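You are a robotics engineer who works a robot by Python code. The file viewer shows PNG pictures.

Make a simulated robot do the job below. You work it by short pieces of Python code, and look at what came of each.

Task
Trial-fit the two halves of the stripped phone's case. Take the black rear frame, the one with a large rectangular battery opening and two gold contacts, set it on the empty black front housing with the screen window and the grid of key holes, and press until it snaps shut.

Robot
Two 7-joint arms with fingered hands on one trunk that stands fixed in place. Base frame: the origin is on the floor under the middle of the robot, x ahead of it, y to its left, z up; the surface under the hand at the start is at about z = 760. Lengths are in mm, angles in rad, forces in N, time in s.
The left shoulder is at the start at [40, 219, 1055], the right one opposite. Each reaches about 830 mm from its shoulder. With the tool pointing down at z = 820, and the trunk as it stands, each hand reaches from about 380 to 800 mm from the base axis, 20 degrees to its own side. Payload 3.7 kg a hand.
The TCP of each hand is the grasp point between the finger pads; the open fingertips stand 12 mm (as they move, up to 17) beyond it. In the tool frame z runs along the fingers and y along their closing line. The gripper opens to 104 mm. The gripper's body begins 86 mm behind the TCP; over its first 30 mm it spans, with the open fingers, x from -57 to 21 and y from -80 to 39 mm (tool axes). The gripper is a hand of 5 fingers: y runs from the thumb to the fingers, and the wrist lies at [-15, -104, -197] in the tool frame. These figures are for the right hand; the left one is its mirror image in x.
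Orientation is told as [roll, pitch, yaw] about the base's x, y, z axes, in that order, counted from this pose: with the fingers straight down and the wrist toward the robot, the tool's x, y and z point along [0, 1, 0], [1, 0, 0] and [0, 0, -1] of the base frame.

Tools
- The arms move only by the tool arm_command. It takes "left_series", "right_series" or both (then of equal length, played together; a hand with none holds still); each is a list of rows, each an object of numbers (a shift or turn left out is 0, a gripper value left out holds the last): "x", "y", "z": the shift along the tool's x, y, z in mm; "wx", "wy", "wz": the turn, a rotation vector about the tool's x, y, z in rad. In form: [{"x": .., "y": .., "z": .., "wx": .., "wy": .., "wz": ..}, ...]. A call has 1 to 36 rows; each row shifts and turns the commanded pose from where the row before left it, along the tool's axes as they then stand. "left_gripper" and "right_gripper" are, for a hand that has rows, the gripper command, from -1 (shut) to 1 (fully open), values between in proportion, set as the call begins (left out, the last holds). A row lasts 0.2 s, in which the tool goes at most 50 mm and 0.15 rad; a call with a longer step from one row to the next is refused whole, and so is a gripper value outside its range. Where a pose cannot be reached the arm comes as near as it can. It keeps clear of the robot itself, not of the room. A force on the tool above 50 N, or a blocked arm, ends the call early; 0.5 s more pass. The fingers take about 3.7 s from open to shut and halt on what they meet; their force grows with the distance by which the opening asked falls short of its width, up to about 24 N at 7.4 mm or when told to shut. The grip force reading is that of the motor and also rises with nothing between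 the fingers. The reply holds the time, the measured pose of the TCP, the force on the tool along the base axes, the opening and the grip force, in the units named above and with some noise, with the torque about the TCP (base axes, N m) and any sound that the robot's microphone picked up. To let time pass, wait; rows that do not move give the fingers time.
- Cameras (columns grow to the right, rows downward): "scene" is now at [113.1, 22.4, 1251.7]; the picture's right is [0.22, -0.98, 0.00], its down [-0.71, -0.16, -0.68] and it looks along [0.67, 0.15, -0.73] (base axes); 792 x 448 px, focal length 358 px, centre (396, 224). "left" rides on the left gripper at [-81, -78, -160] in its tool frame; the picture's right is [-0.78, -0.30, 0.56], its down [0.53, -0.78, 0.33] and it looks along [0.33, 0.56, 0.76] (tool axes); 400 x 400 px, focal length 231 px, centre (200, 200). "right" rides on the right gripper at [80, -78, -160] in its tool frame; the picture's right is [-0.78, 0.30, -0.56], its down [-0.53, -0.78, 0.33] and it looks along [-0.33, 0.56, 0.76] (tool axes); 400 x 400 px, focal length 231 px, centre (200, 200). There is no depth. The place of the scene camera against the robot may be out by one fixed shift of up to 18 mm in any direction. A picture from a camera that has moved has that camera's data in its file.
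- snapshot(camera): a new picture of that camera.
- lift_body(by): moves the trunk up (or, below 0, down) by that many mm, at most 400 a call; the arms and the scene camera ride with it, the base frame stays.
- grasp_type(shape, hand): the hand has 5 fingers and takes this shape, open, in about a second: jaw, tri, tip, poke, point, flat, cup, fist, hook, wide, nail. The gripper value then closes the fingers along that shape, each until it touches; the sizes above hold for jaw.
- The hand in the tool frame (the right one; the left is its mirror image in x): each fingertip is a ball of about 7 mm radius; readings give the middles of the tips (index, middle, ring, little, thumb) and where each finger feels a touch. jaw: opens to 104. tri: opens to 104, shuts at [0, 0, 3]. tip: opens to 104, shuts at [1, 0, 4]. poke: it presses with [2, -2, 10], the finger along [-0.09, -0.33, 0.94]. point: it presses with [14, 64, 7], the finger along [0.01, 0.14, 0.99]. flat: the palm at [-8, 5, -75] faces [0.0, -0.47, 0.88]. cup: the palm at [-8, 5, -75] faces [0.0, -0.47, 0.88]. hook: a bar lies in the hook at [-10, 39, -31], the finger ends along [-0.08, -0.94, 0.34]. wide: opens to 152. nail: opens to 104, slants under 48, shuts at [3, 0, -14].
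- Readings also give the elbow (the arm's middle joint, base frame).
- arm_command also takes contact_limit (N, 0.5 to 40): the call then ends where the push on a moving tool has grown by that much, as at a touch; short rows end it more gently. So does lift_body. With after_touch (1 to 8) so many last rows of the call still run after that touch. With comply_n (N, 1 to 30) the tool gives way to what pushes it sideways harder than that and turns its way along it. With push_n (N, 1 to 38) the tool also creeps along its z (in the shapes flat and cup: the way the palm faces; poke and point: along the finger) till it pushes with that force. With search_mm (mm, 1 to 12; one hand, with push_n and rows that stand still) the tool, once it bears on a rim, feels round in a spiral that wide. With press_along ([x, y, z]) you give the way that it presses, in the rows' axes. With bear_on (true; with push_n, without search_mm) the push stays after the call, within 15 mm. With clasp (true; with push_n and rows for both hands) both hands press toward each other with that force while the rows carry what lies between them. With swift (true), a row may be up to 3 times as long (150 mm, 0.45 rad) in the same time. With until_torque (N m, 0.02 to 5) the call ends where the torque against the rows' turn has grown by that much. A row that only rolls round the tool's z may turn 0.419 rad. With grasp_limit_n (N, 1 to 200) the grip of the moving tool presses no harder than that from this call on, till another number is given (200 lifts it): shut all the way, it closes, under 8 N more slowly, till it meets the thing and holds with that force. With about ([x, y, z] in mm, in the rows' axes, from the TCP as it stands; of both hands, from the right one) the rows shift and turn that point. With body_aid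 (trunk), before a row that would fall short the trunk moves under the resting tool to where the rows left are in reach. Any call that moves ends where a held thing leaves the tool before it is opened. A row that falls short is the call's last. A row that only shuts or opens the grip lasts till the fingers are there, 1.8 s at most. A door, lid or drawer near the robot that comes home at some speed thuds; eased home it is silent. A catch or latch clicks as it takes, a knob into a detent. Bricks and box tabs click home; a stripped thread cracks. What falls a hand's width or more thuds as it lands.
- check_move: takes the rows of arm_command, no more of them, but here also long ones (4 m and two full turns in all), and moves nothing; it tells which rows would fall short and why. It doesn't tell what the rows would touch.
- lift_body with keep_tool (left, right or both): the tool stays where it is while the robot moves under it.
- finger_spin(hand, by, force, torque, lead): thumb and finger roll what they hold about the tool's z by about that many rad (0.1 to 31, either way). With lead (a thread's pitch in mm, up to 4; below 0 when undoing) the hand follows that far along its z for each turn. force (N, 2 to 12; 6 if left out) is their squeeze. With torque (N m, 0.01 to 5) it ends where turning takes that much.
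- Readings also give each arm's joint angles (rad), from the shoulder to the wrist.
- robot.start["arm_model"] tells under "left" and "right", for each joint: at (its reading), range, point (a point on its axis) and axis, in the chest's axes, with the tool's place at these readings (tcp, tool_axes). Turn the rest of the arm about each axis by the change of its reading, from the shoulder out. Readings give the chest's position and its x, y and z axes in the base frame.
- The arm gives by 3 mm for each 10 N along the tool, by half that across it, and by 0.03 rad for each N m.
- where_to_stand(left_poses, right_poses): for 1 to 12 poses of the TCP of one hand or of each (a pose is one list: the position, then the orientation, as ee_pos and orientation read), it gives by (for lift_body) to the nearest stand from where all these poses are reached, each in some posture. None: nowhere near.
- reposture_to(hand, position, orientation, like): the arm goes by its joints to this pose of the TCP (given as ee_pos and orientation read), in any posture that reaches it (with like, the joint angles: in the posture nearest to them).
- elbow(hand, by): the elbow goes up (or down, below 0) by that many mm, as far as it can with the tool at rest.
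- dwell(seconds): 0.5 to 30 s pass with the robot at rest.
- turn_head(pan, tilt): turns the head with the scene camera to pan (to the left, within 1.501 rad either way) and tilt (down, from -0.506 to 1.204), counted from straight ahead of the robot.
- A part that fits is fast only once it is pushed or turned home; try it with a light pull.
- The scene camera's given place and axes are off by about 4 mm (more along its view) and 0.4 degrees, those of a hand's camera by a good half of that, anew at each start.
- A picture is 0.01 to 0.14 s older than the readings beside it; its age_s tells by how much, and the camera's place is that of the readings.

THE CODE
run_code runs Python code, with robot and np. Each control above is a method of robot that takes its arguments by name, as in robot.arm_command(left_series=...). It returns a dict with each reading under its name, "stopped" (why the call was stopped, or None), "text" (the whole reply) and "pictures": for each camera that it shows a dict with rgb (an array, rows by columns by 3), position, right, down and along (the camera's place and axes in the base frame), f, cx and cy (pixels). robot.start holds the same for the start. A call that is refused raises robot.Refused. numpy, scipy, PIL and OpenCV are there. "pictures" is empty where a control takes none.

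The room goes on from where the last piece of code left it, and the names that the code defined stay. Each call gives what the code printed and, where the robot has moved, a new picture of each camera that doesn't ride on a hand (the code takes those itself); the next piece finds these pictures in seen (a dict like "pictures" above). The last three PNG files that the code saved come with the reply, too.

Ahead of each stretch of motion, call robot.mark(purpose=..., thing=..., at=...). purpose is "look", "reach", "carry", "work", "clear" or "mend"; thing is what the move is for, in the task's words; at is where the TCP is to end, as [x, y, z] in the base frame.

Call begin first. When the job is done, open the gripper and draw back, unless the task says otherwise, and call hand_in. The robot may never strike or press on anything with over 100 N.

Request:
begin()

```text
The code runs in /workdir/runs/start0.
t: 0.0
left_ee_pos: [490.3, 368.7, 1009.2]
left_orientation: [-0.002, 0.004, 0.0]
left_wrist_force: [0.1, -0.2, 0.3]
left_ft_torque: [0.01, 0.0, 0.03]
left_opening: 103.3
left_grip_force: 0.0
left_shape: jaw
left_fingertips: [[-6.4, 58.5, 3.1], [11.6, 58.9, 4.6], [28.7, 60.0, 0.5], [43.2, 56.9, -19.4], [-0.3, -59.8, 1.8]]
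left_joint angles: [1.319, 1.147, -0.71, 1.799, 1.253, -1.651, 0.489]
left_elbow: [184.4, 503.5, 1031.3]
right_ee_pos: [472.9, -13.8, 1016.4]
right_orientation: [-0.001, 0.001, -0.003]
right_wrist_force: [0.4, -1.3, -0.2]
right_ft_torque: [0.0, 0.01, 0.03]
right_opening: 104.1
right_grip_force: 0.0
right_shape: jaw
right_fingertips: [[6.4, 58.1, 3.4], [-11.5, 58.7, 4.2], [-28.0, 59.9, -0.2], [-42.4, 56.9, -19.4], [0.5, -58.8, 2.0]]
right_joint angles: [1.81, 0.349, -1.312, 1.806, -1.922, 1.759, -1.766]
right_elbow: [333.7, -307.6, 1134.4]
trunk travel left (down, up): [-292.0, 179.0]
chest position: [1.2, 2.2, 1054.7]
chest axes: [[1.0, 0.0, -0.0017], [0.0, 1.0, -0.0016], [0.0017, 0.0016, 1.0]]
head pan, tilt: [0.22, 0.815]
at 0 s; pictures: scene
```

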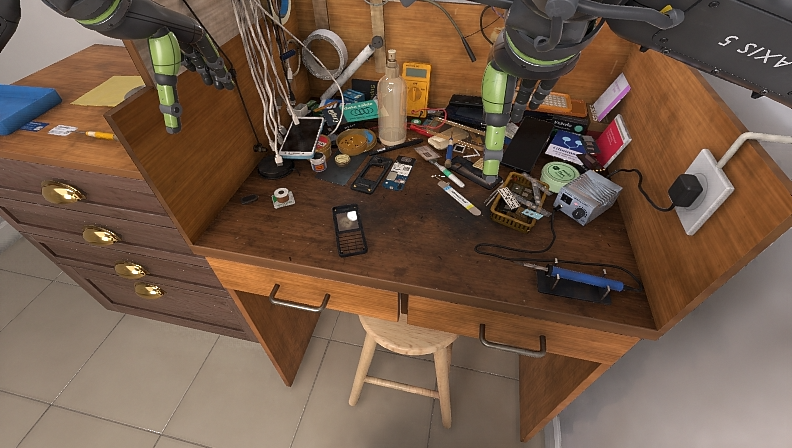

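```python
from PIL import Image
import cv2, json
print(robot.start.keys())
print(robot.start['arm_model'])
def snap(cam):
    r=robot.snapshot(camera=cam)
    return r['pictures'][cam]
S=snap('scene'); L=snap('left'); Rr=snap('right')
for k,v in S.items():
    if k!='rgb': print(k,v)
def crop(p,box,s,name):
    im=Image.fromarray(p['rgb'] if isinstance(p,dict) else p).crop(box)
    im=im.resize((im.width*s,im.height*s),Image.LANCZOS); im.save(name)
crop(S,(290,130,470,280),6,'a.png')
crop(L,(0,0,400,400),2,'l.png')
crop(Rr,(0,0,400,400),2,'r.png')
```

```text
dict_keys(['stopped', 'text', 't', 'left_ee_pos', 'left_orientation', 'left_wrist_force', 'left_ft_torque', 'left_opening', 'left_grip_force', 'left_shape', 'left_fingertips', 'left_joint angles', 'left_elbow', 'right_ee_pos', 'right_orientation', 'right_wrist_force', 'right_ft_torque', 'right_opening', 'right_grip_force', 'right_shape', 'right_fingertips', 'right_joint angles', 'right_elbow', 'trunk travel left (down, up)', 'chest position', 'chest axes', 'head pan, tilt', 'pictures', 'arm_model'])
{'left': {'at': [1.31877, 1.1472, -0.71, 1.79978, 1.2528, -1.65108, 0.48852], 'range': [[-1.15192, 2.96706], [-0.40143, 2.56563], [-2.56563, 2.56563], [0.03491, 2.51327], [-2.86234, 2.86234], [-2.00713, 2.00713], [-3.00197, 3.00197]], 'point': [[38.2, 149.0, 0.9], [38.2, 217.5, 1.0], [76.1, 304.3, -8.6], [179.8, 501.3, -19.1], [252.2, 473.9, 37.3], [382.3, 380.6, 155.6], [415.5, 380.7, 111.8]], 'axis': [[0.0, -1.0, -0.0016], [0.2478, -0.0015, 0.9688], [-0.3982, -0.9118, 0.1004], [0.5082, -0.3104, -0.8034], [-0.6533, 0.4688, -0.5944], [-0.3741, -0.8826, -0.2849], [-0.6036, -0.0015, 0.7973]], 'slides': [False, False, False, False, False, False, False], 'tcp': [487.2, 366.0, -41.4], 'tool_axes': [[-0.0001, 1.0, 0.0019], [1.0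, 0.0001, 0.0023], [0.0023, 0.0019, -1.0]]}, 'right': {'at': [1.80938, 0.34889, -1.31301, 1.80624, -1.92231, 1.75999, -1.76645], 'range': [[-1.15192, 2.96706], [-0.40143, 2.56563], [-2.56563, 2.56563], [0.03491, 2.51327], [-2.86234, 2.86234], [-2.00713, 2.00713], [-3.00197, 3.00197]], 'point': [[38.2, -152.3, 0.4], [38.2, -220.8, 0.3], [125.1, -253.3, 21.5], [333.0, -311.2, 77.6], [355.7, -223.3, 108.5], [363.7, -31.6, 161.6], [396.9, -31.6, 117.7]], 'axis': [[0.0, -1.0, -0.0016], [0.238, 0.0015, -0.9713], [0.9128, -0.3421, 0.2231], [-0.3147, -0.2411, 0.9181], [0.0401, 0.963, 0.2666], [-0.7819, 0.1964, -0.5916], [0.6034, 0.0004, -0.7974]], 'slides': [False, False, False, False, False, False, False], 'tcp': [468.6, -16.5, -35.4], 'tool_axes': [[0.0014, 1.0, 0.0016], [1.0, -0.0014, 0.002], [0.002, 0.0016, -1.0]]}}
position [ 113.1   22.4 1251.7]
right [ 0.2189 -0.9758  0.0012]
down [-0.7108 -0.1603 -0.6849]
along [ 0.6685  0.1491 -0.7287]
f 357.5
cx 396.0
cy 224.0
age_s 0.029
at 0 s; pictures: a.png, l.png, r.png
```

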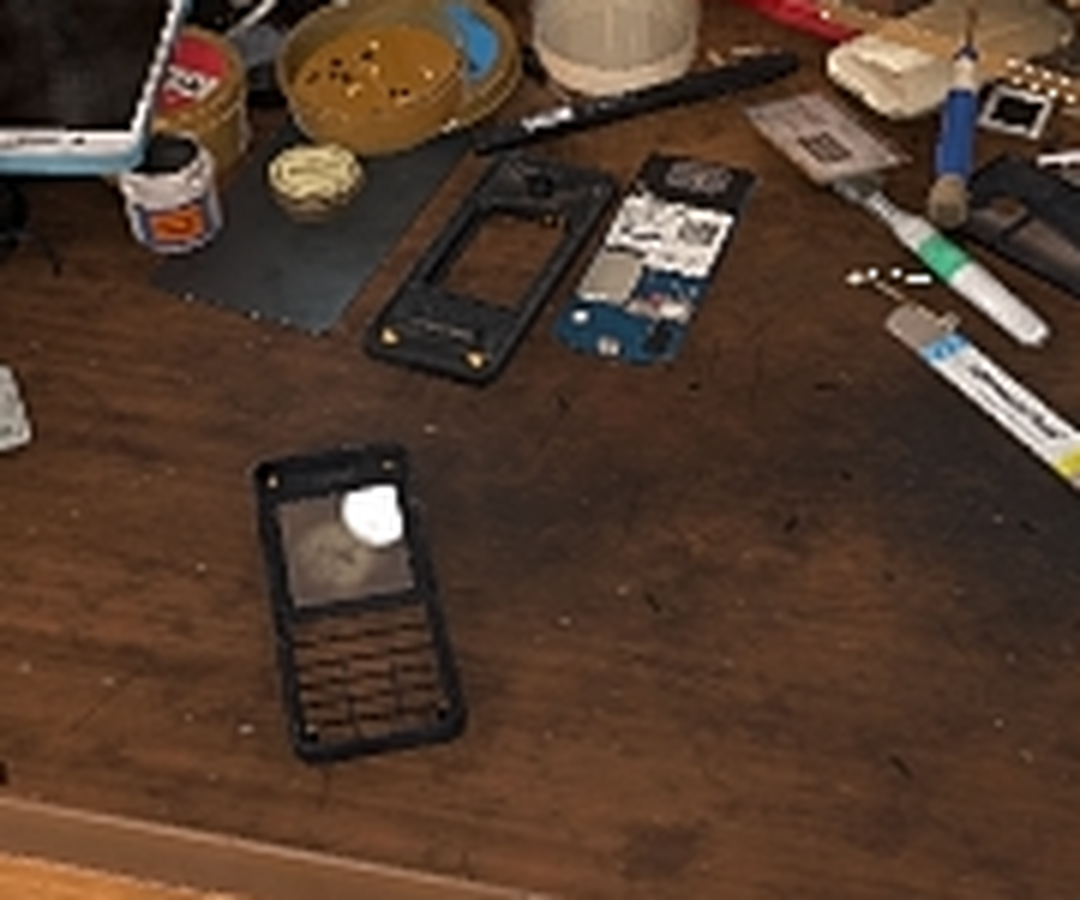

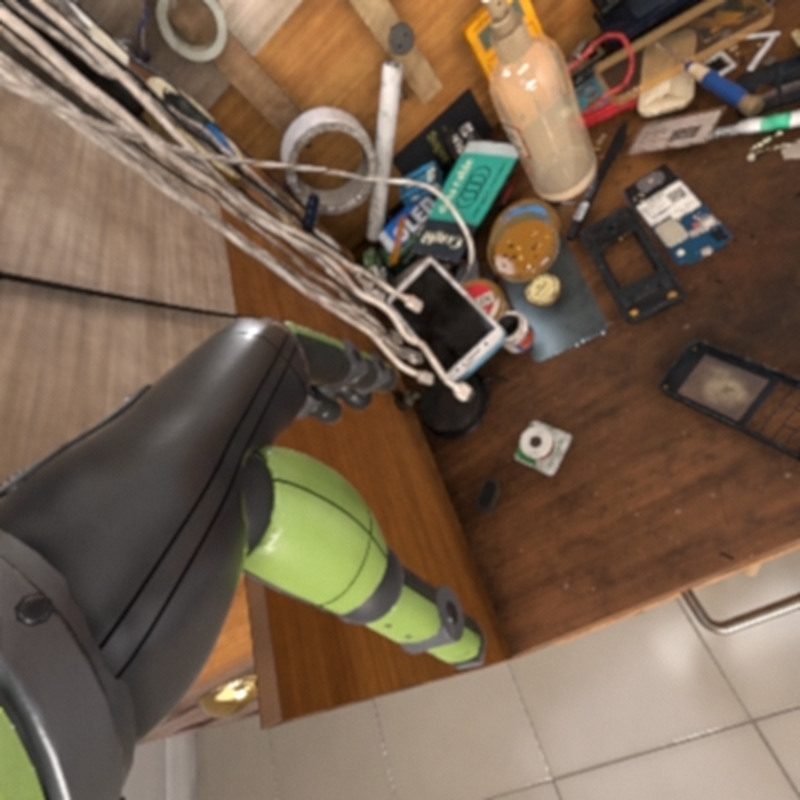

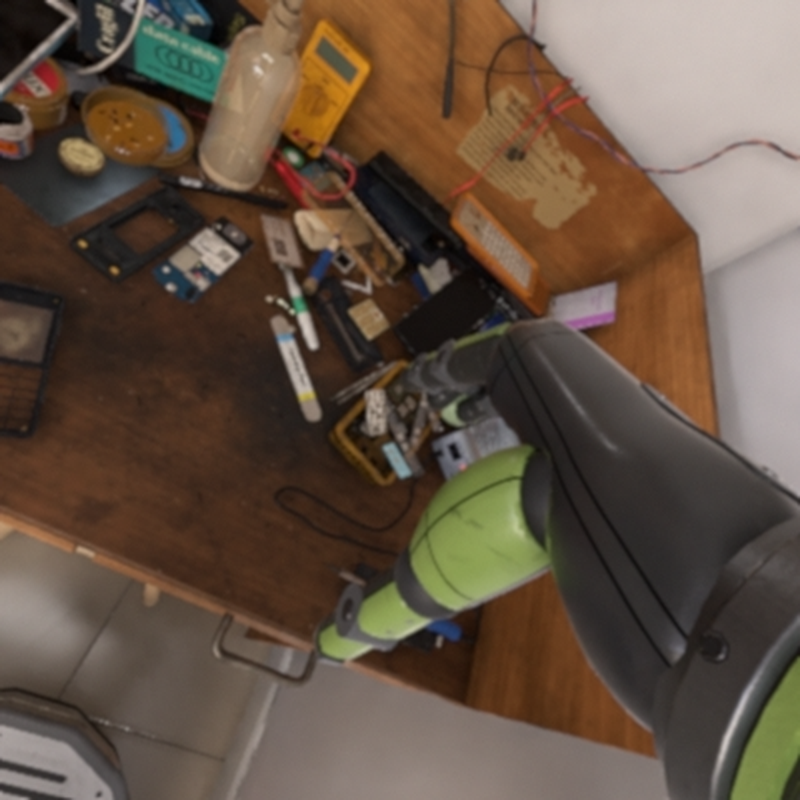

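```python
def avg(cam,n=10):
    ps=[snap(cam) for _ in range(n)]
    p=dict(ps[0]); p['rgb']=np.clip(np.mean([q['rgb'].astype(float) for q in ps],0)+.5,0,255).astype(np.uint8)
    p['f32']=np.mean([q['rgb'].astype(np.float32) for q in ps],0)
    for k in ['position','right','down','along']: p[k]=np.mean([q[k] for q in ps],0)
    return p
S0=avg('scene');L0=avg('left');R0=avg('right')
def proj(p,X):
    d=np.asarray(X,float)-p['position']
    z=d@p['along']
    return np.stack([p['cx']+p['f']*(d@p['right'])/z,p['cy']+p['f']*(d@p['down'])/z],-1)
def ray(p,u,v):
    d=p['along']+p['right']*(u-p['cx'])/p['f']+p['down']*(v-p['cy'])/p['f']
    return d/np.linalg.norm(d)
def back(p,u,v,z):
    d=ray(p,u,v); return p['position']+d*(z-p['position'][2])/d[2]
def tri(obs):
    A=np.zeros((3,3));b=np.zeros(3)
    for p,u,v in obs:
        d=ray(p,u,v);M=np.eye(3)-np.outer(d,d);A+=M;b+=M@p['position']
    X=np.linalg.solve(A,b)
    return X,[np.round(proj(p,X)-[u,v],1) for p,u,v in obs]
def ortho(p,z,x0,x1,y0,y1,s=4,g=0.65,grid=20):
    # picture up=+x, left=+y
    xs=x1-(np.arange(int((x1-x0)*s))+.5)/s; ys=y1-(np.arange(int((y1-y0)*s))+.5)/s
    X,Y=np.meshgrid(xs,ys,indexing='ij')
    uv=proj(p,np.stack([X,Y,np.full_like(X,z)],-1)).astype(np.float32)-0.5
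    src=p.get('f32',p['rgb'].astype(np.float32))
    im=cv2.remap(src,uv[...,0],uv[...,1],cv2.INTER_CUBIC)
    im=(np.clip(im/255,0,1)**g*255).astype(np.uint8).copy()
    if grid:
        for x in range(int(np.ceil(x0/grid))*grid,int(x1),grid):
            r=int((x1-x)*s); cv2.putText(im,str(x),(0,r),0,0.4,(0,255,255),1)
            for y in range(int(np.ceil(y0/grid))*grid,int(y1),grid):
                c=int((y1-y)*s); cv2.circle(im,(c,r),1,(0,255,255),-1)
        for y in range(int(np.ceil(y0/grid))*grid,int(y1),grid):
            c=int((y1-y)*s); cv2.putText(im,str(y),(c-10,12),0,0.4,(0,255,255),1)
    return im
for p,n in [(S0,'a'),(L0,'l'),(R0,'r')]:
    Image.fromarray(ortho(p,760,450,790,80,320,3)).save(n+'.png')
    print(p['position'],p['along'])
```

```text
[ 113.1   22.4 1251.7] [ 0.6685  0.1491 -0.7287]
[ 413.   288.2 1168.1] [ 0.5544  0.3335 -0.7626]
[ 393.2   67.8 1176.2] [ 0.5529 -0.3366 -0.7622]
at 0 s; pictures: a.png, l.png, r.png
```

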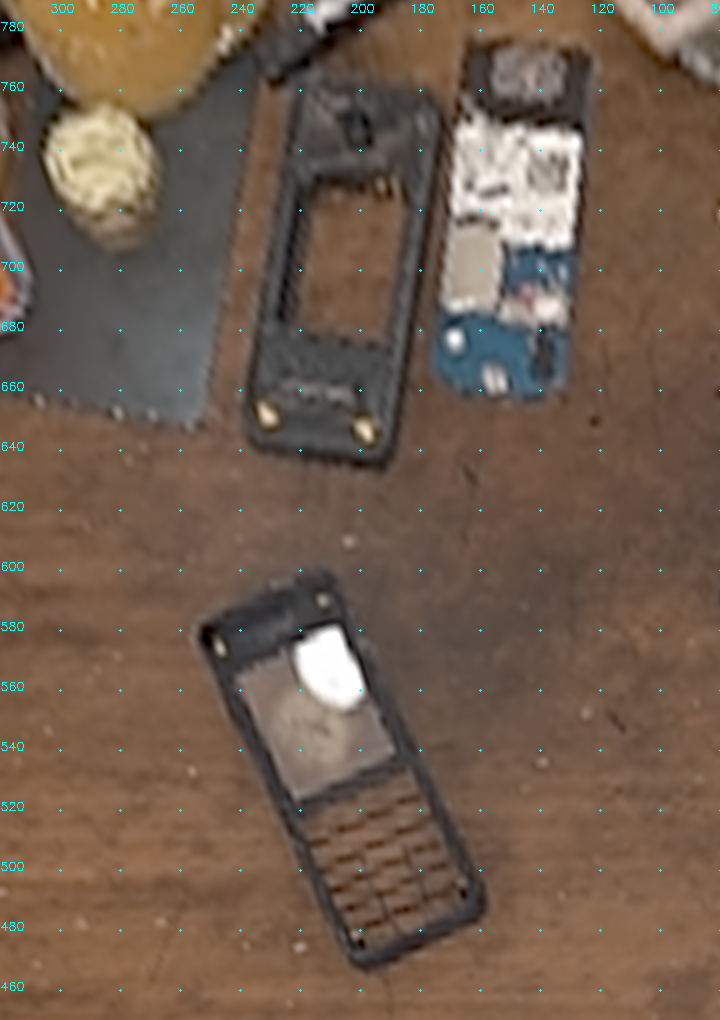

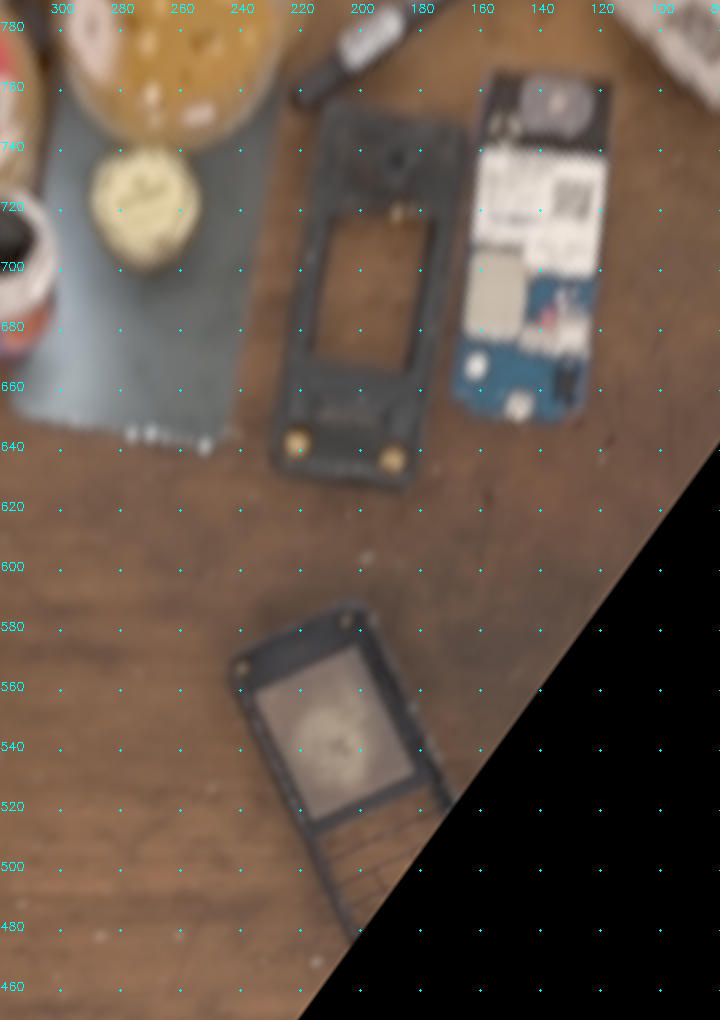

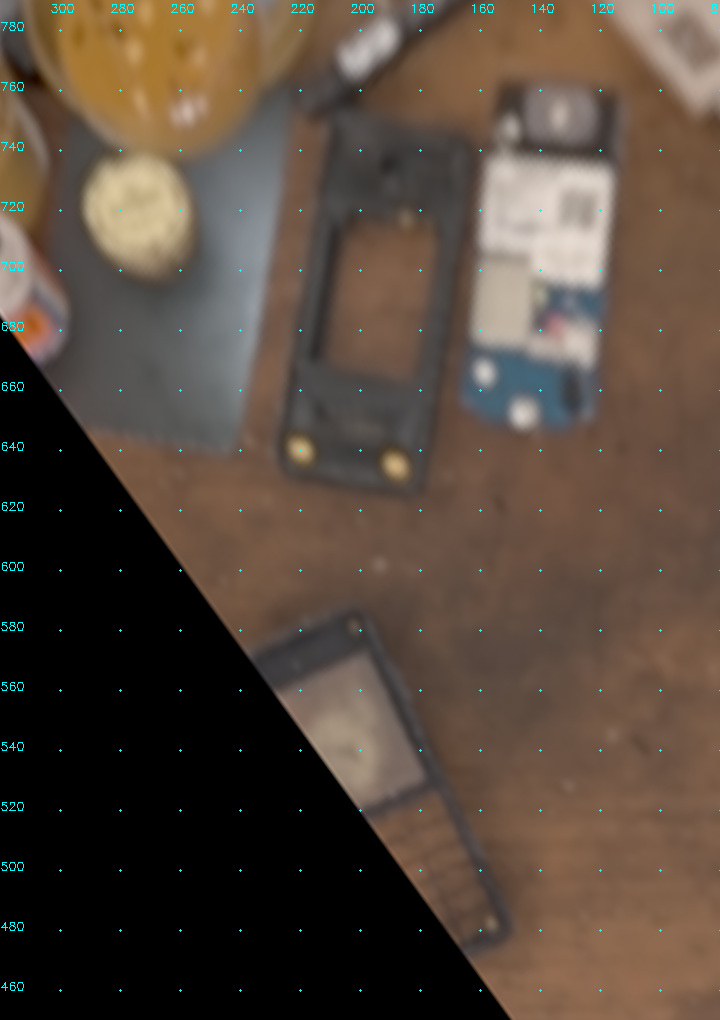

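```python
crop(S0,(90,0,450,270),3,'a.png')
crop(L0,(100,20,400,260),4,'l.png')
g=(np.clip(S0['f32']/255,0,1)**0.55*255).astype(np.uint8)
crop(g,(340,145,425,200),12,'r.png')
for hand in ['left','right']:
    print(robot.where_to_stand(**{hand+'_poses':[[648,200,770,0,0,-0.14],[490,180,775,0,0,0.44],[640,200,850,0,0,-0.14]]})['text'])
```

```text
by: 0.0
by: None
at 0 s; pictures: scene, a.png, l.png, r.png
```

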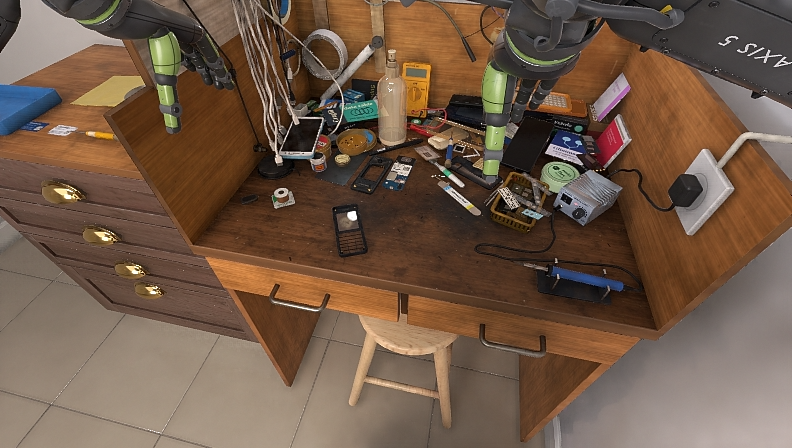

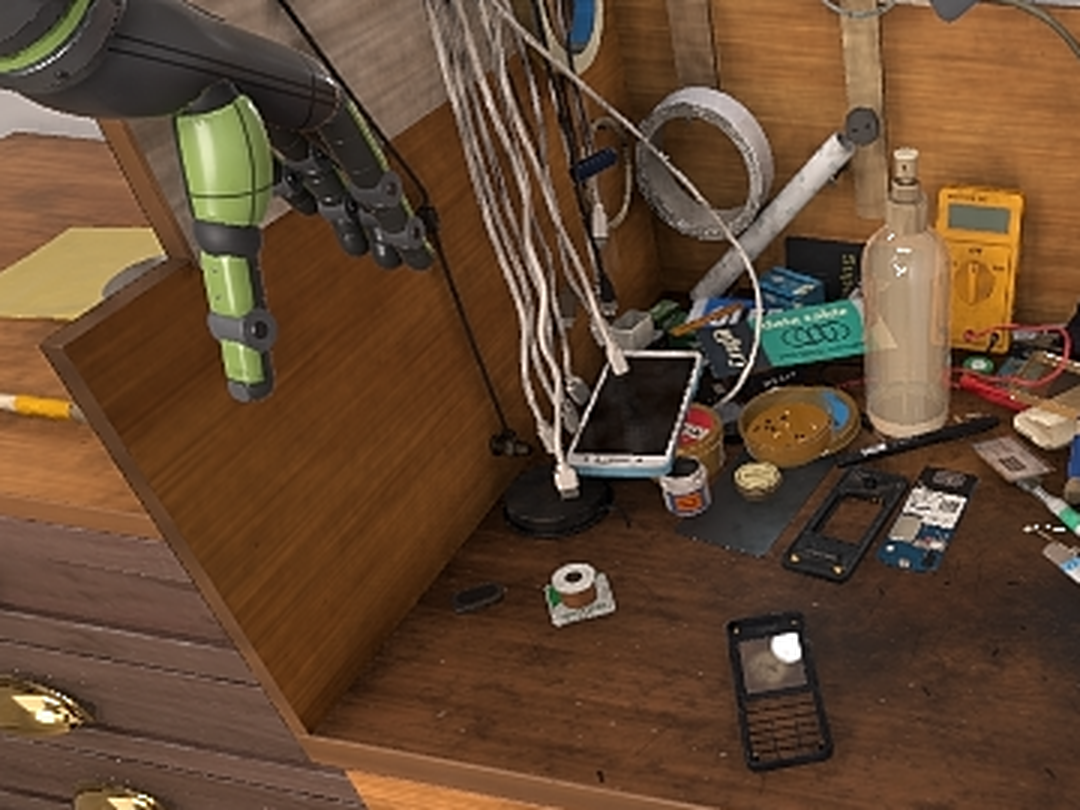

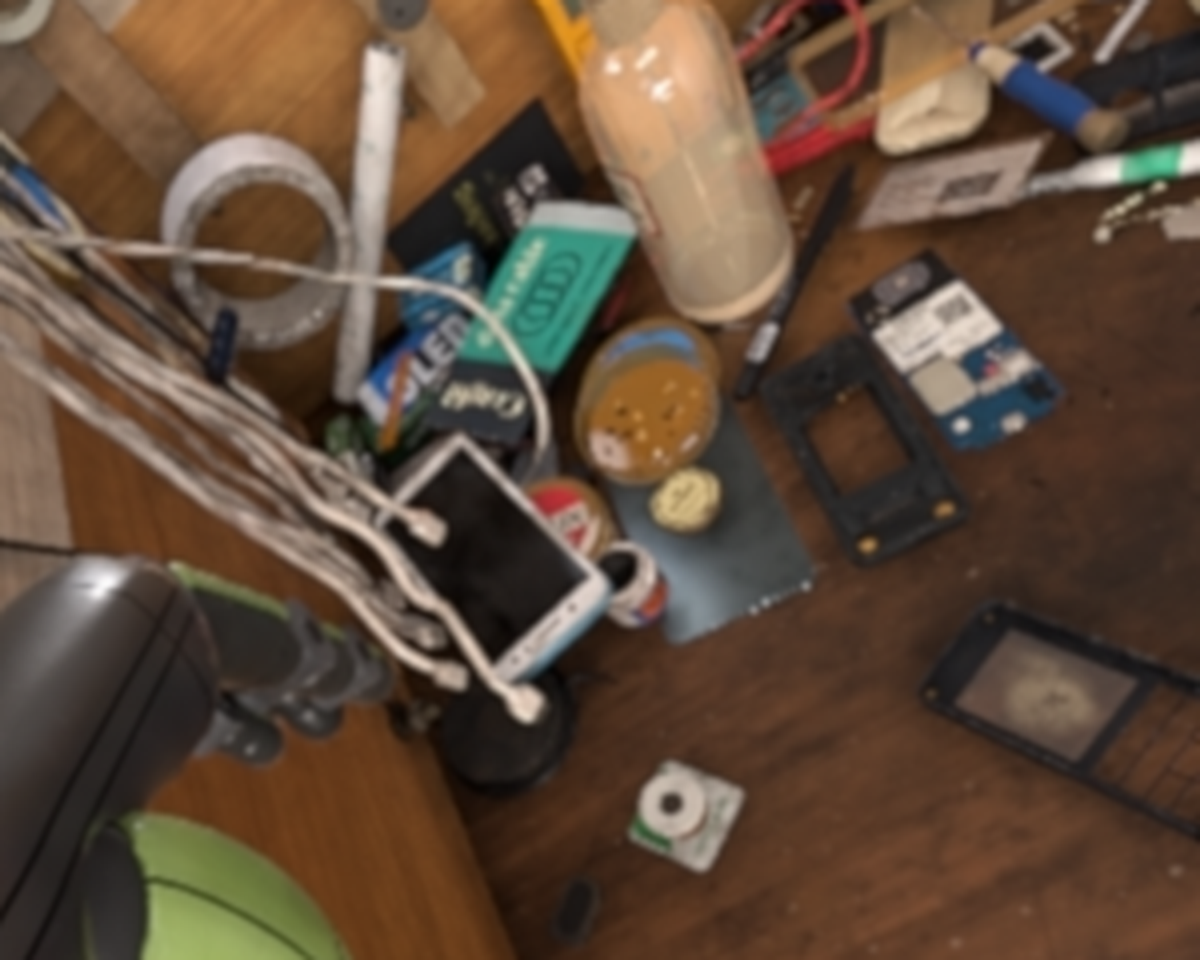

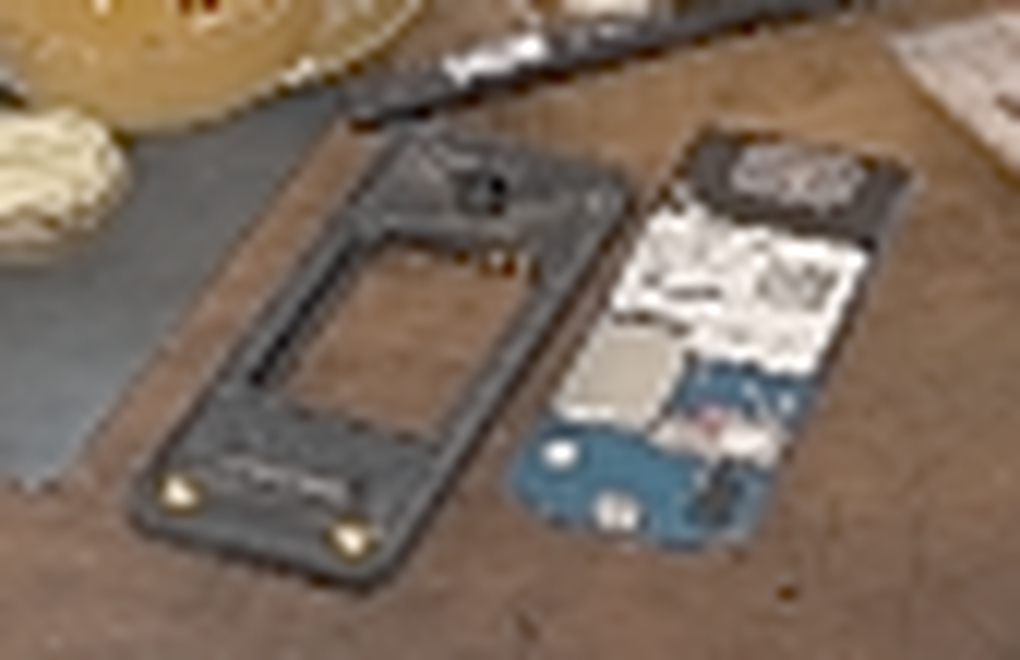

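```python
sp=lambda u,v:(S0,90+u/3,v/3)
lp=lambda u,v:(L0,100+u/4,20+v/4)
print('usb1',tri([sp(567,483),lp(525,703)]))
print('usb2',tri([sp(618,362),lp(428,527)]))
print('wall top corner',tri([sp(55,345),(L0,270/2,725/2)]))
print('wall foot',back(S0,*sp(310,738)[1:],760),back(L0,511/2,657/2,760),back(L0,*lp(400,720)[1:],760))
print('bottle top',tri([sp(905,155),(L0,500/2,2/2)]))
print('loop', tri([sp(758,290),lp(495,318)]))
print('speck',tri([(L0,*proj(L0,[604,198,760])),(R0,*proj(R0,[601.7,193.4,760]))]))
print('gold1',tri([(L0,*proj(L0,[642,221,760])),(R0,*proj(R0,[640,219.8,760]))]))
print('gold2',tri([(L0,*proj(L0,[636.7,189.3,760])),(R0,*proj(R0,[635,188.2,760]))]))
from scipy.spatial.transform import Rotation as Ro
B=np.array([[0,1,0],[1,0,0],[0,0,-1.]]).T
def Rm(o): return Ro.from_euler('xyz',o).as_matrix()@B
st=robot.start
cmdP=np.array(st['left_ee_pos'],float); cmdR=Rm(st['left_orientation'])
print(cmdR.T@(L0['position']-cmdP), cmdR.T@L0['right'],cmdR.T@L0['down'],cmdR.T@L0['along'],L0['f'])
```

```text
usb1 (array([640.17873598, 383.41734016, 808.73101876]), [array([ 0.6, -0.3]), array([-0.1,  0.7])])
usb2 (array([730.33803737, 377.48842351, 848.97963895]), [array([ 0.2, -0.2]), array([0. , 0.4])])
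wall top corner (array([ 428.27926507,  456.41446722, 1019.25532859]), [array([2.5, 1. ]), array([-2.9,  2.6])])
wall foot [432.17662218 463.68151752 760.        ] [431.85294023 456.14018128 760.        ] [709.68324154 466.67016785 760.        ]
bottle top (array([804.86696446, 187.52883488, 972.46817198]), [array([-0.9,  3.1]), array([-1.3, -4.5])])
loop (array([793.66016691, 294.98746218, 875.51514631]), [array([-1.2,  2. ]), array([-0.4, -2.7])])
speck (array([607.19067759, 196.20708373, 750.95826074]), [array([0.3, 0.5]), array([ 0.3, -0.4])])
gold1 (array([642.31956521, 220.78363835, 757.63044411]), [array([0.2, 0.4]), array([ 0.3, -0.4])])
gold2 (array([637.10158128, 188.93434022, 757.70342933]), [array([0.2, 0.4]), array([ 0.2, -0.3])])
[ -80.81701785  -77.93497991 -158.42821255] [-0.77508448 -0.29527443  0.55853684] [ 0.53566754 -0.77586899  0.33323547] [0.33502008 0.55744596 0.75970778] 230.7
at 0 s; pictures: none, as the robot has not moved
```

```python
last=dict(st)
def show(r):
    global last
    last=r
    print({k:r.get(k) for k in ['t','stopped','left_ee_pos','left_orientation','left_wrist_force','left_ft_torque','left_opening','left_grip_force','left_fingertips','left_elbow']})
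    for ln in r['text'].split('\n'):
        if not ln.startswith(('right_','left_ee','left_ori','left_wrist_force:','left_ft','left_open','left_grip_f','left_fingertips','left_joint','left_elbow','trunk','chest','head','t:','left_shape')): print('  |',ln)
def pose(r=None):
    r=r or last
    return np.array(r['left_ee_pos'],float),Rm(r['left_orientation'])
def rows_from(P,R,poses):
    out=[]
    for P2,R2 in poses:
        d=R.T@(P2-P); w=Ro.from_matrix(R.T@R2).as_rotvec()
        out.append(dict(x=float(d[0]),y=float(d[1]),z=float(d[2]),wx=float(w[0]),wy=float(w[1]),wz=float(w[2])))
        P,R=P2,R2
    return out
def path(P1,o1,n,ctrl=None,ease=True,P0R0=None):
    P0,R0_=P0R0 or pose()
    R1=Rm(o1) if np.ndim(o1)==1 else o1
    pts=[P0]+[np.array(c,float) for c in (ctrl or [])]+[np.array(P1,float)]
    w=Ro.from_matrix(R0_.T@R1).as_rotvec()
    ps=[]
    for i in range(1,n+1):
        t=i/n
        if ease: t=0.5-0.5*np.cos(np.pi*t)
        q=list(pts)
        while len(q)>1: q=[a*(1-t)+b*t for a,b in zip(q[:-1],q[1:])]
        ps.append((q[0],R0_@Ro.from_rotvec(w*t).as_matrix()))
    return rows_from(P0,R0_,ps)
gv=lambda mm: mm/104*2-1
rows=path([555,245,865],[0,0,-0.10],9)
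print(robot.check_move(left_series=rows)['text'])
robot.mark(purpose='reach',thing='black rear frame',at=[648,203,768])
show(robot.grasp_type(shape='tip',hand='left'))
rows=path([555,245,865],[0,0,-0.10],9)
show(robot.arm_command(left_series=rows,left_gripper=gv(58)))
L1=avg('left');S1=avg('scene',4)
crop(L1,(0,0,400,400),2,'l.png')
Image.fromarray(ortho(L1,760,450,790,80,320,3)).save('a.png')
```

```text
every row is in reach
left fingertips at the last pose, as now bent (base frame): [[612.0, 233.0, 864.0], [615.0, 250.0, 863.0], [617.0, 267.0, 867.0], [616.0, 282.0, 886.0], [496.0, 251.0, 865.0]]
{'t': 0.9, 'stopped': None, 'left_ee_pos': [490.5, 368.5, 1008.7], 'left_orientation': [-0.002, 0.004, 0.0], 'left_wrist_force': [-0.4, -0.7, -0.6], 'left_ft_torque': [-0.01, -0.01, 0.0], 'left_opening': 103.5, 'left_grip_force': 0.1, 'left_fingertips': [[-0.3, 57.5, 3.1], [8.2, -4.2, -41.9], [24.9, -7.8, -49.5], [36.4, -8.2, -56.6], [-0.3, -59.8, 1.8]], 'left_elbow': [184.4, 503.5, 1031.3]}
{'t': 3.8, 'stopped': None, 'left_ee_pos': [555.4, 245.3, 866.8], 'left_orientation': [0.001, 0.001, -0.097], 'left_wrist_force': [0.5, 0.4, -0.2], 'left_ft_torque': [0.01, -0.01, -0.01], 'left_opening': 57.5, 'left_grip_force': 0.0, 'left_fingertips': [[-0.4, 36.5, 4.4], [9.6, -3.6, -46.6], [25.2, -6.8, -55.5], [37.5, -8.0, -60.7], [-0.8, -37.2, 2.9]], 'left_elbow': [240.7, 447.9, 968.4]}
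  | left joints allow a turn about the tool's z of: [2.094, -2.793]
at 4 s; pictures: scene, l.png, a.png
```

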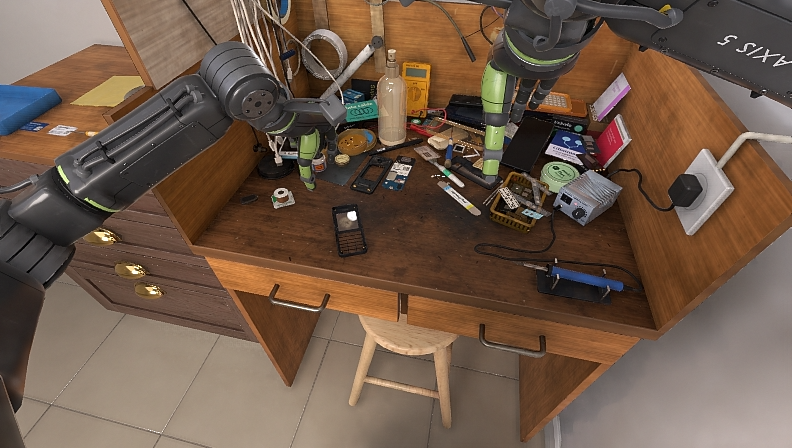

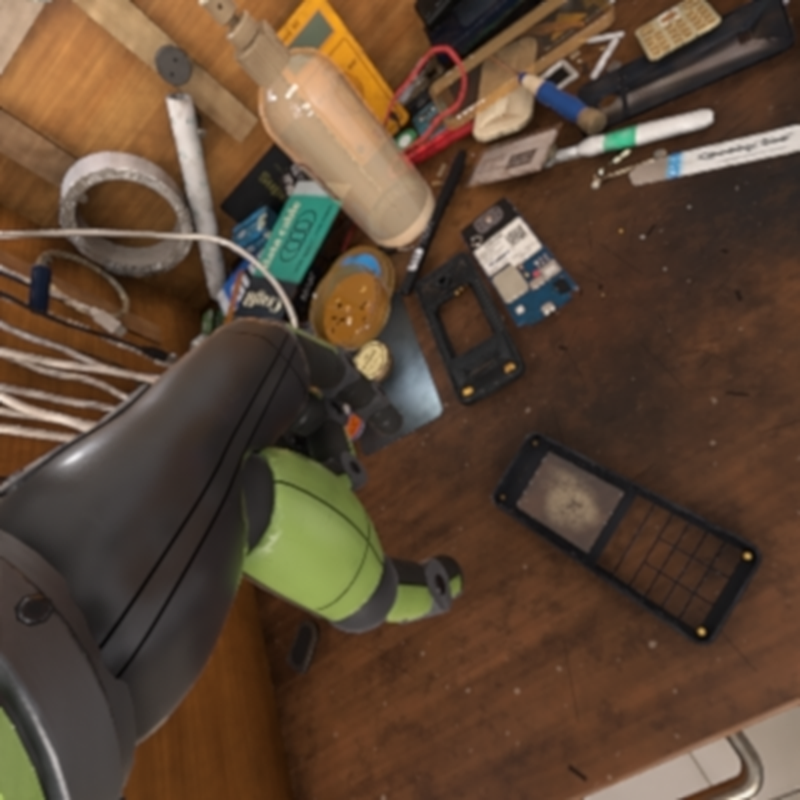

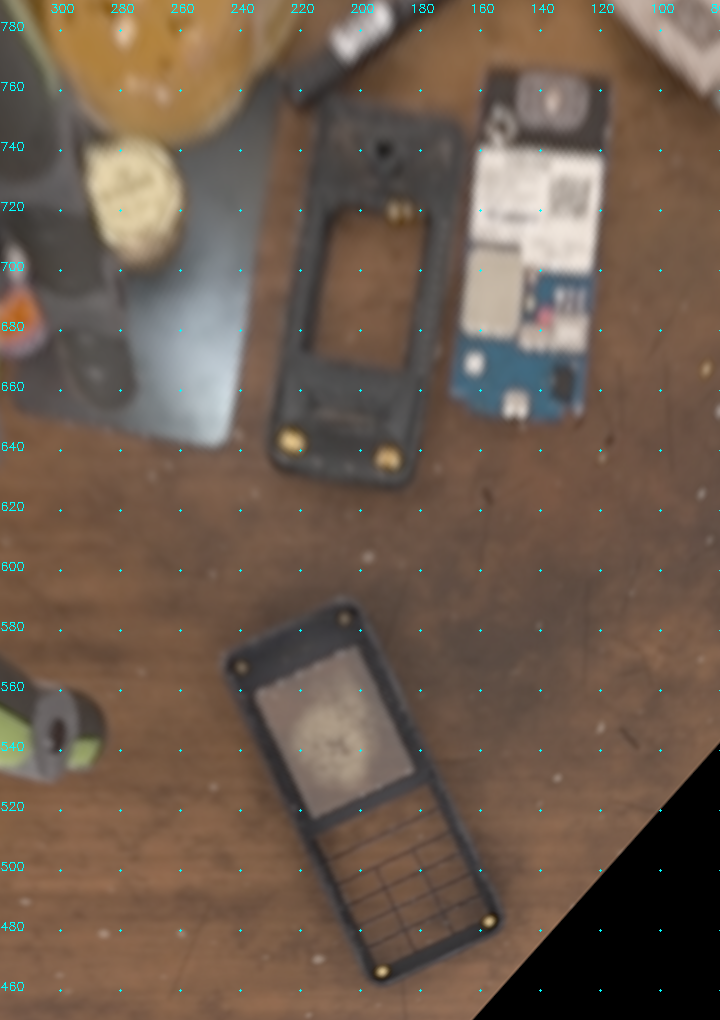

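```python
L1=avg('left',25); r1=last
Image.fromarray(ortho(L1,765,450,600,140,260,7,g=0.55,grid=10)).save('a.png')
Image.fromarray(ortho(L1,765,615,765,150,250,7,g=0.55,grid=10)).save('l.png')
```

```text
at 4 s; pictures: a.png, l.png
```

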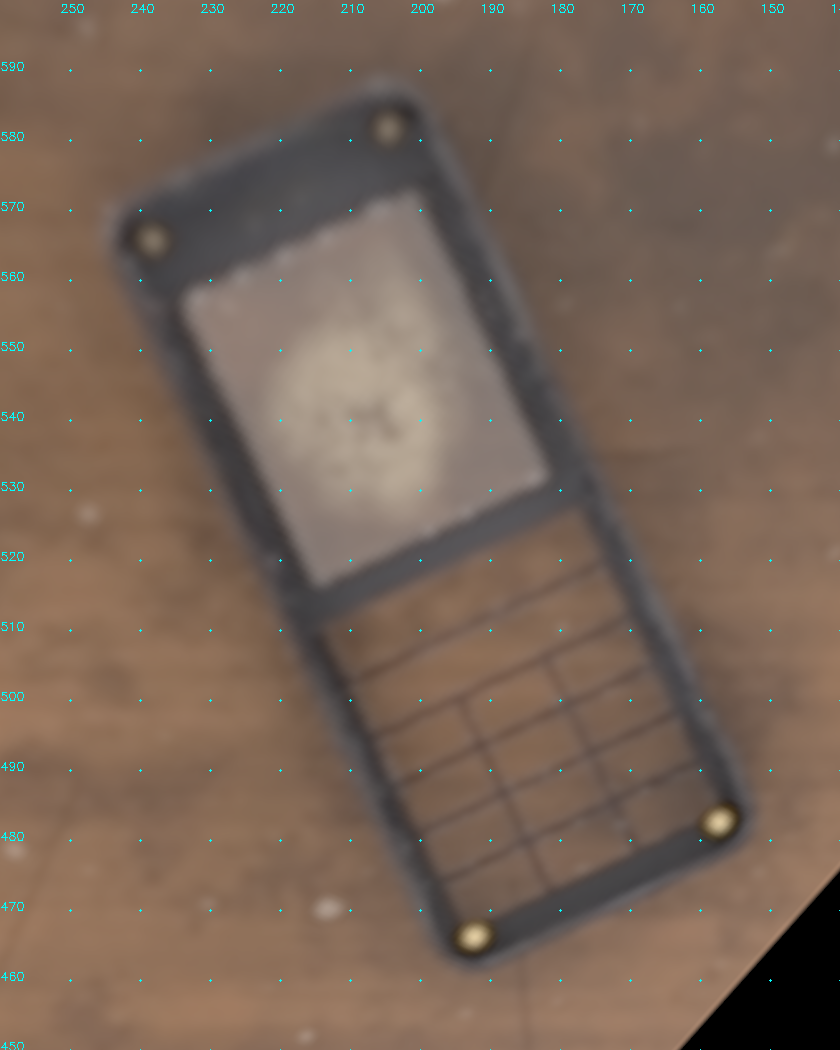

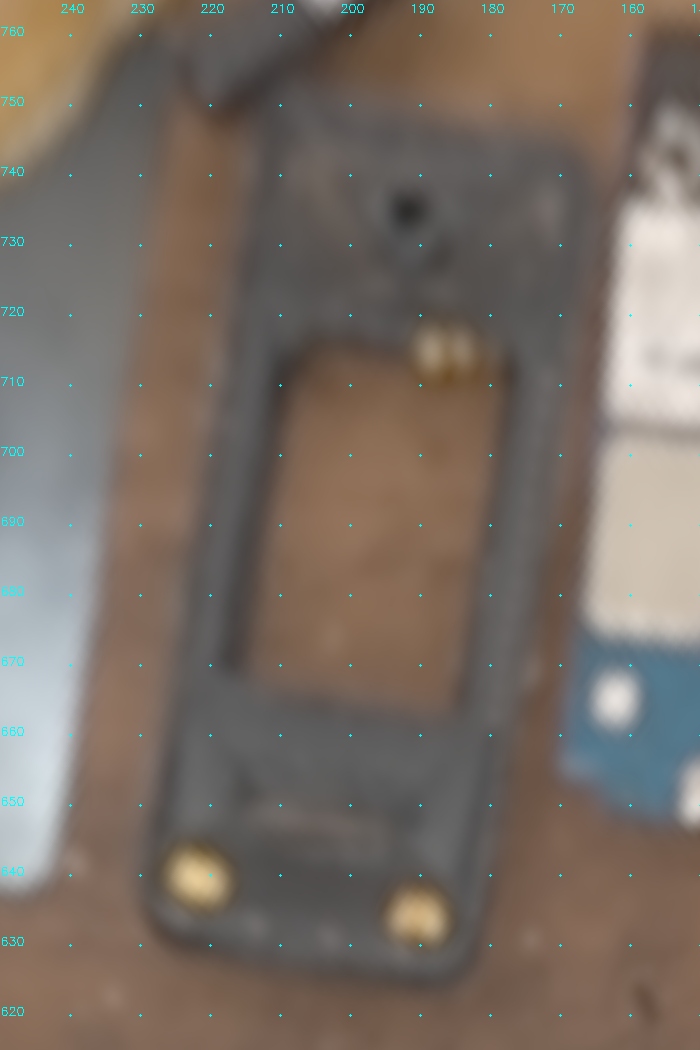

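```python
rows=path([646,203,797],[0,0,-0.143],7,ctrl=[[640,206,845]])
show(robot.arm_command(left_series=rows,left_gripper=gv(54)))
L2=avg('left',25); r2=last
crop(L2,(0,0,400,400),2,'l.png')
Image.fromarray(ortho(L2,765,615,765,150,250,7,g=0.55,grid=10)).save('a.png')
```

```text
{'t': 5.5, 'stopped': None, 'left_ee_pos': [644.0, 202.6, 797.4], 'left_orientation': [0.003, -0.002, -0.141], 'left_wrist_force': [0.2, 0.0, -0.1], 'left_ft_torque': [0.02, -0.01, 0.0], 'left_opening': 54.3, 'left_grip_force': 0.0, 'left_fingertips': [[0.0, 33.3, 3.9], [9.6, -3.6, -46.6], [25.7, -7.2, -56.7], [36.2, -7.3, -62.2], [-0.2, -34.7, 3.1]], 'left_elbow': [291.2, 377.6, 947.5]}
  | left joints allow a turn about the tool's z of: [1.222, -1.745]
at 6 s; pictures: scene, l.png, a.png
```

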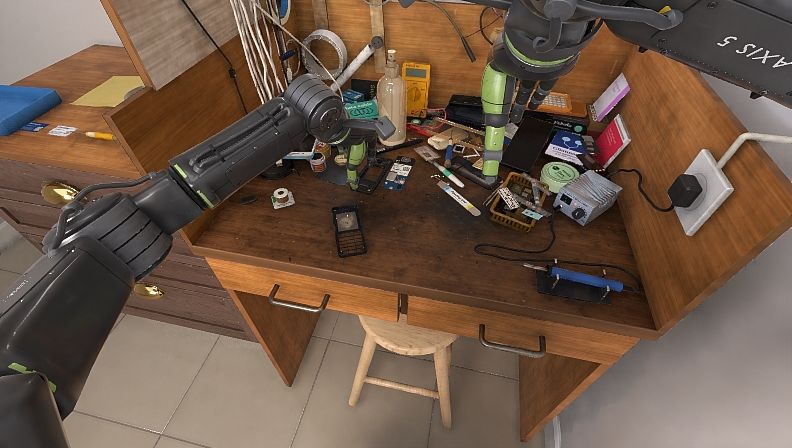

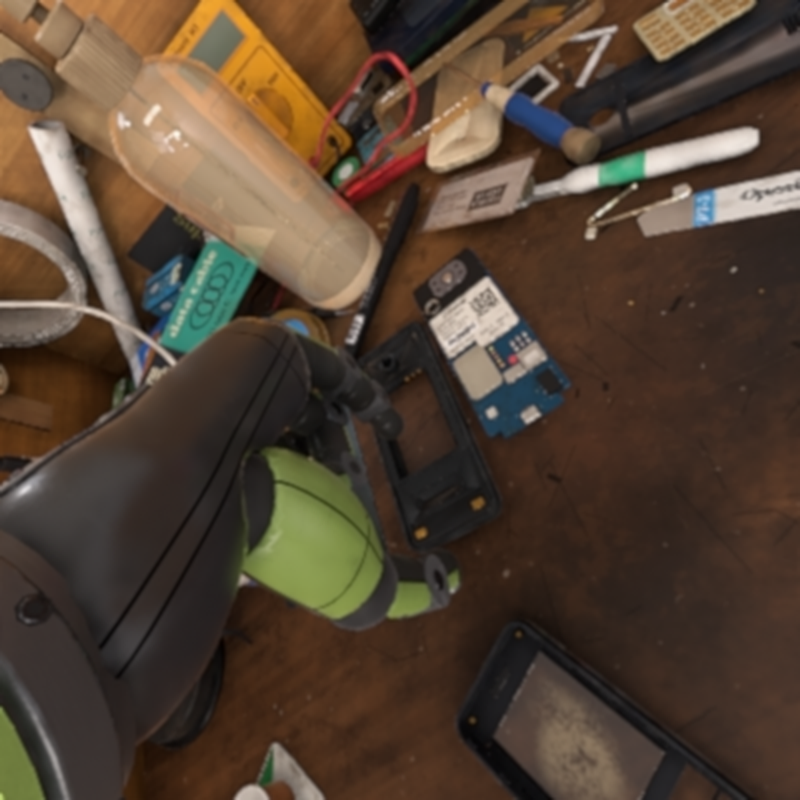

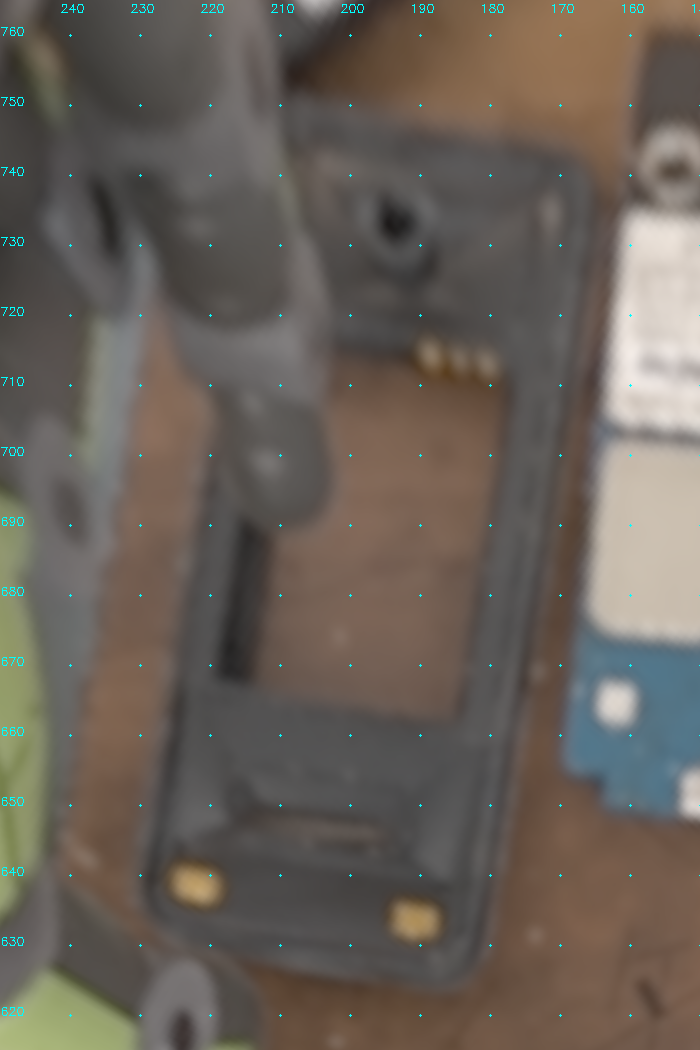

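```python
rs=[robot.snapshot(camera='left') for _ in range(3)]
print(rs[0].keys())
print([r['pictures']['left']['position'] for r in rs],[r['pictures']['left']['along'] for r in rs])
def blob(p,X,rad=4,mode='bright',uv=None):
    u,v=(proj(p,X) if uv is None else np.array(uv))-0.5
    im=p['f32']
    g=im[...,0]+im[...,1]-0.5*im[...,2] if mode=='gold' else im.sum(-1)*(1 if mode=='bright' else -1)
    for it in range(4):
        iu,iv=int(round(u)),int(round(v))
        if iu<rad or iv<rad or iu>=g.shape[1]-rad or iv>=g.shape[0]-rad: return None
        w=g[iv-rad:iv+rad+1,iu-rad:iu+rad+1]
        bg=np.median(w); w=np.clip(w-bg-0.3*(w.max()-bg),0,None)
        vv,uu=np.mgrid[iv-rad:iv+rad+1,iu-rad:iu+rad+1]
        u,v=(w*uu).sum()/w.sum(),(w*vv).sum()/w.sum()
    return np.array([u+.5,v+.5])
F={'g1':([639,222,765],'gold',6),'g2':([634,190.5,765],'gold',6),'cam':([734,193,765],'dark',3),
'b1':([565.7,238.2,765],'gold',3),'b2':([581.5,204.6,765],'gold',3),'b3':([466.2,192.3,765],'gold',4),'b4':([482.5,157.2,765],'gold',4),
's1':([604.5,197.5,760],'bright',3),'s2':([625,157.5,760],'dark',3),'s3':([470.3,213.8,760],'bright',3),'w':([665,162,765],'bright',4),'s4':([531,134.5,760],'bright',3),'s5':([667,84.5,760],'bright',3)}
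OB={}
for k,(X,m,rad) in F.items():
    obs=[]
    for n,p in [('L0',L0),('L1',L1),('L2',L2)]:
        b=blob(p,X,rad if n!='L0' else max(2,rad-2),m)
        if b is not None: obs.append((p,*b)); OB[k,n]=b
    if len(obs)>1:
        X,e=tri(obs); print(k,X.round(1),e)
g=(np.clip(L2['f32']/255*2,0,1)**0.6*255).astype(np.uint8)
crop(g,(165,150,295,290),7,'l.png')
crop(g,(220,295,390,400),6,'r.png')
S2=avg('scene',10);R2=avg('right',10)
g=(np.clip(S2['f32']/255*1.5,0,1)**0.6*255).astype(np.uint8)
crop(g,(310,130,430,270),7,'a.png')
```

```text
dict_keys(['stopped', 'text', 'taken', 'pictures'])
[array([556.4, 134.5, 955.3]), array([556.4, 134.5, 955.3]), array([556.4, 134.5, 955.3])] [array([ 0.5991,  0.2534, -0.7595]), array([ 0.5991,  0.2534, -0.7595]), array([ 0.5991,  0.2534, -0.7595])]
g1 [638.7 221.8 765.4] [array([ 0.1, -0. ]), array([0.1, 0.3]), array([-0.3, -0.4])]
g2 [633.1 190.3 766.1] [array([ 0.1, -0. ]), array([-0.1,  0.2]), array([-0.1, -0.3])]
cam [726.  191.  773.1] [array([0.1, 0.1]), array([0. , 0.1]), array([-0.2, -0.3])]
b1 [566.5 239.4 761.3] [array([ 0.1, -0.1]), array([-0. ,  0.4]), array([-0.2, -0.5])]
b2 [582.9 204.8 764.1] [array([0.8, 0.6]), array([-0.3, -0.3]), array([-1.2, -0.9])]
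s1 [604.  197.5 759.8] [array([ 0.1, -0. ]), array([-0. ,  0.2]), array([-0.1, -0.3])]
s2 [623.6 157.5 760.9] [array([-0.2, -0.2]), array([0.1, 0.2]), array([0.2, 0.1])]
s3 [469.9 214.2 757.1] [array([-0.3, -0.1]), array([0.3, 0.3])]
w [665.5 162.1 764. ] [array([ 0.1, -0.1]), array([0.1, 0.3]), array([-0.2, -0.3])]
s5 [683.7  78.5 734.3] [array([ 1.6, -0.4]), array([-0.5,  2.1]), array([-2., -2.])]
at 6 s; pictures: l.png, r.png, a.png
```

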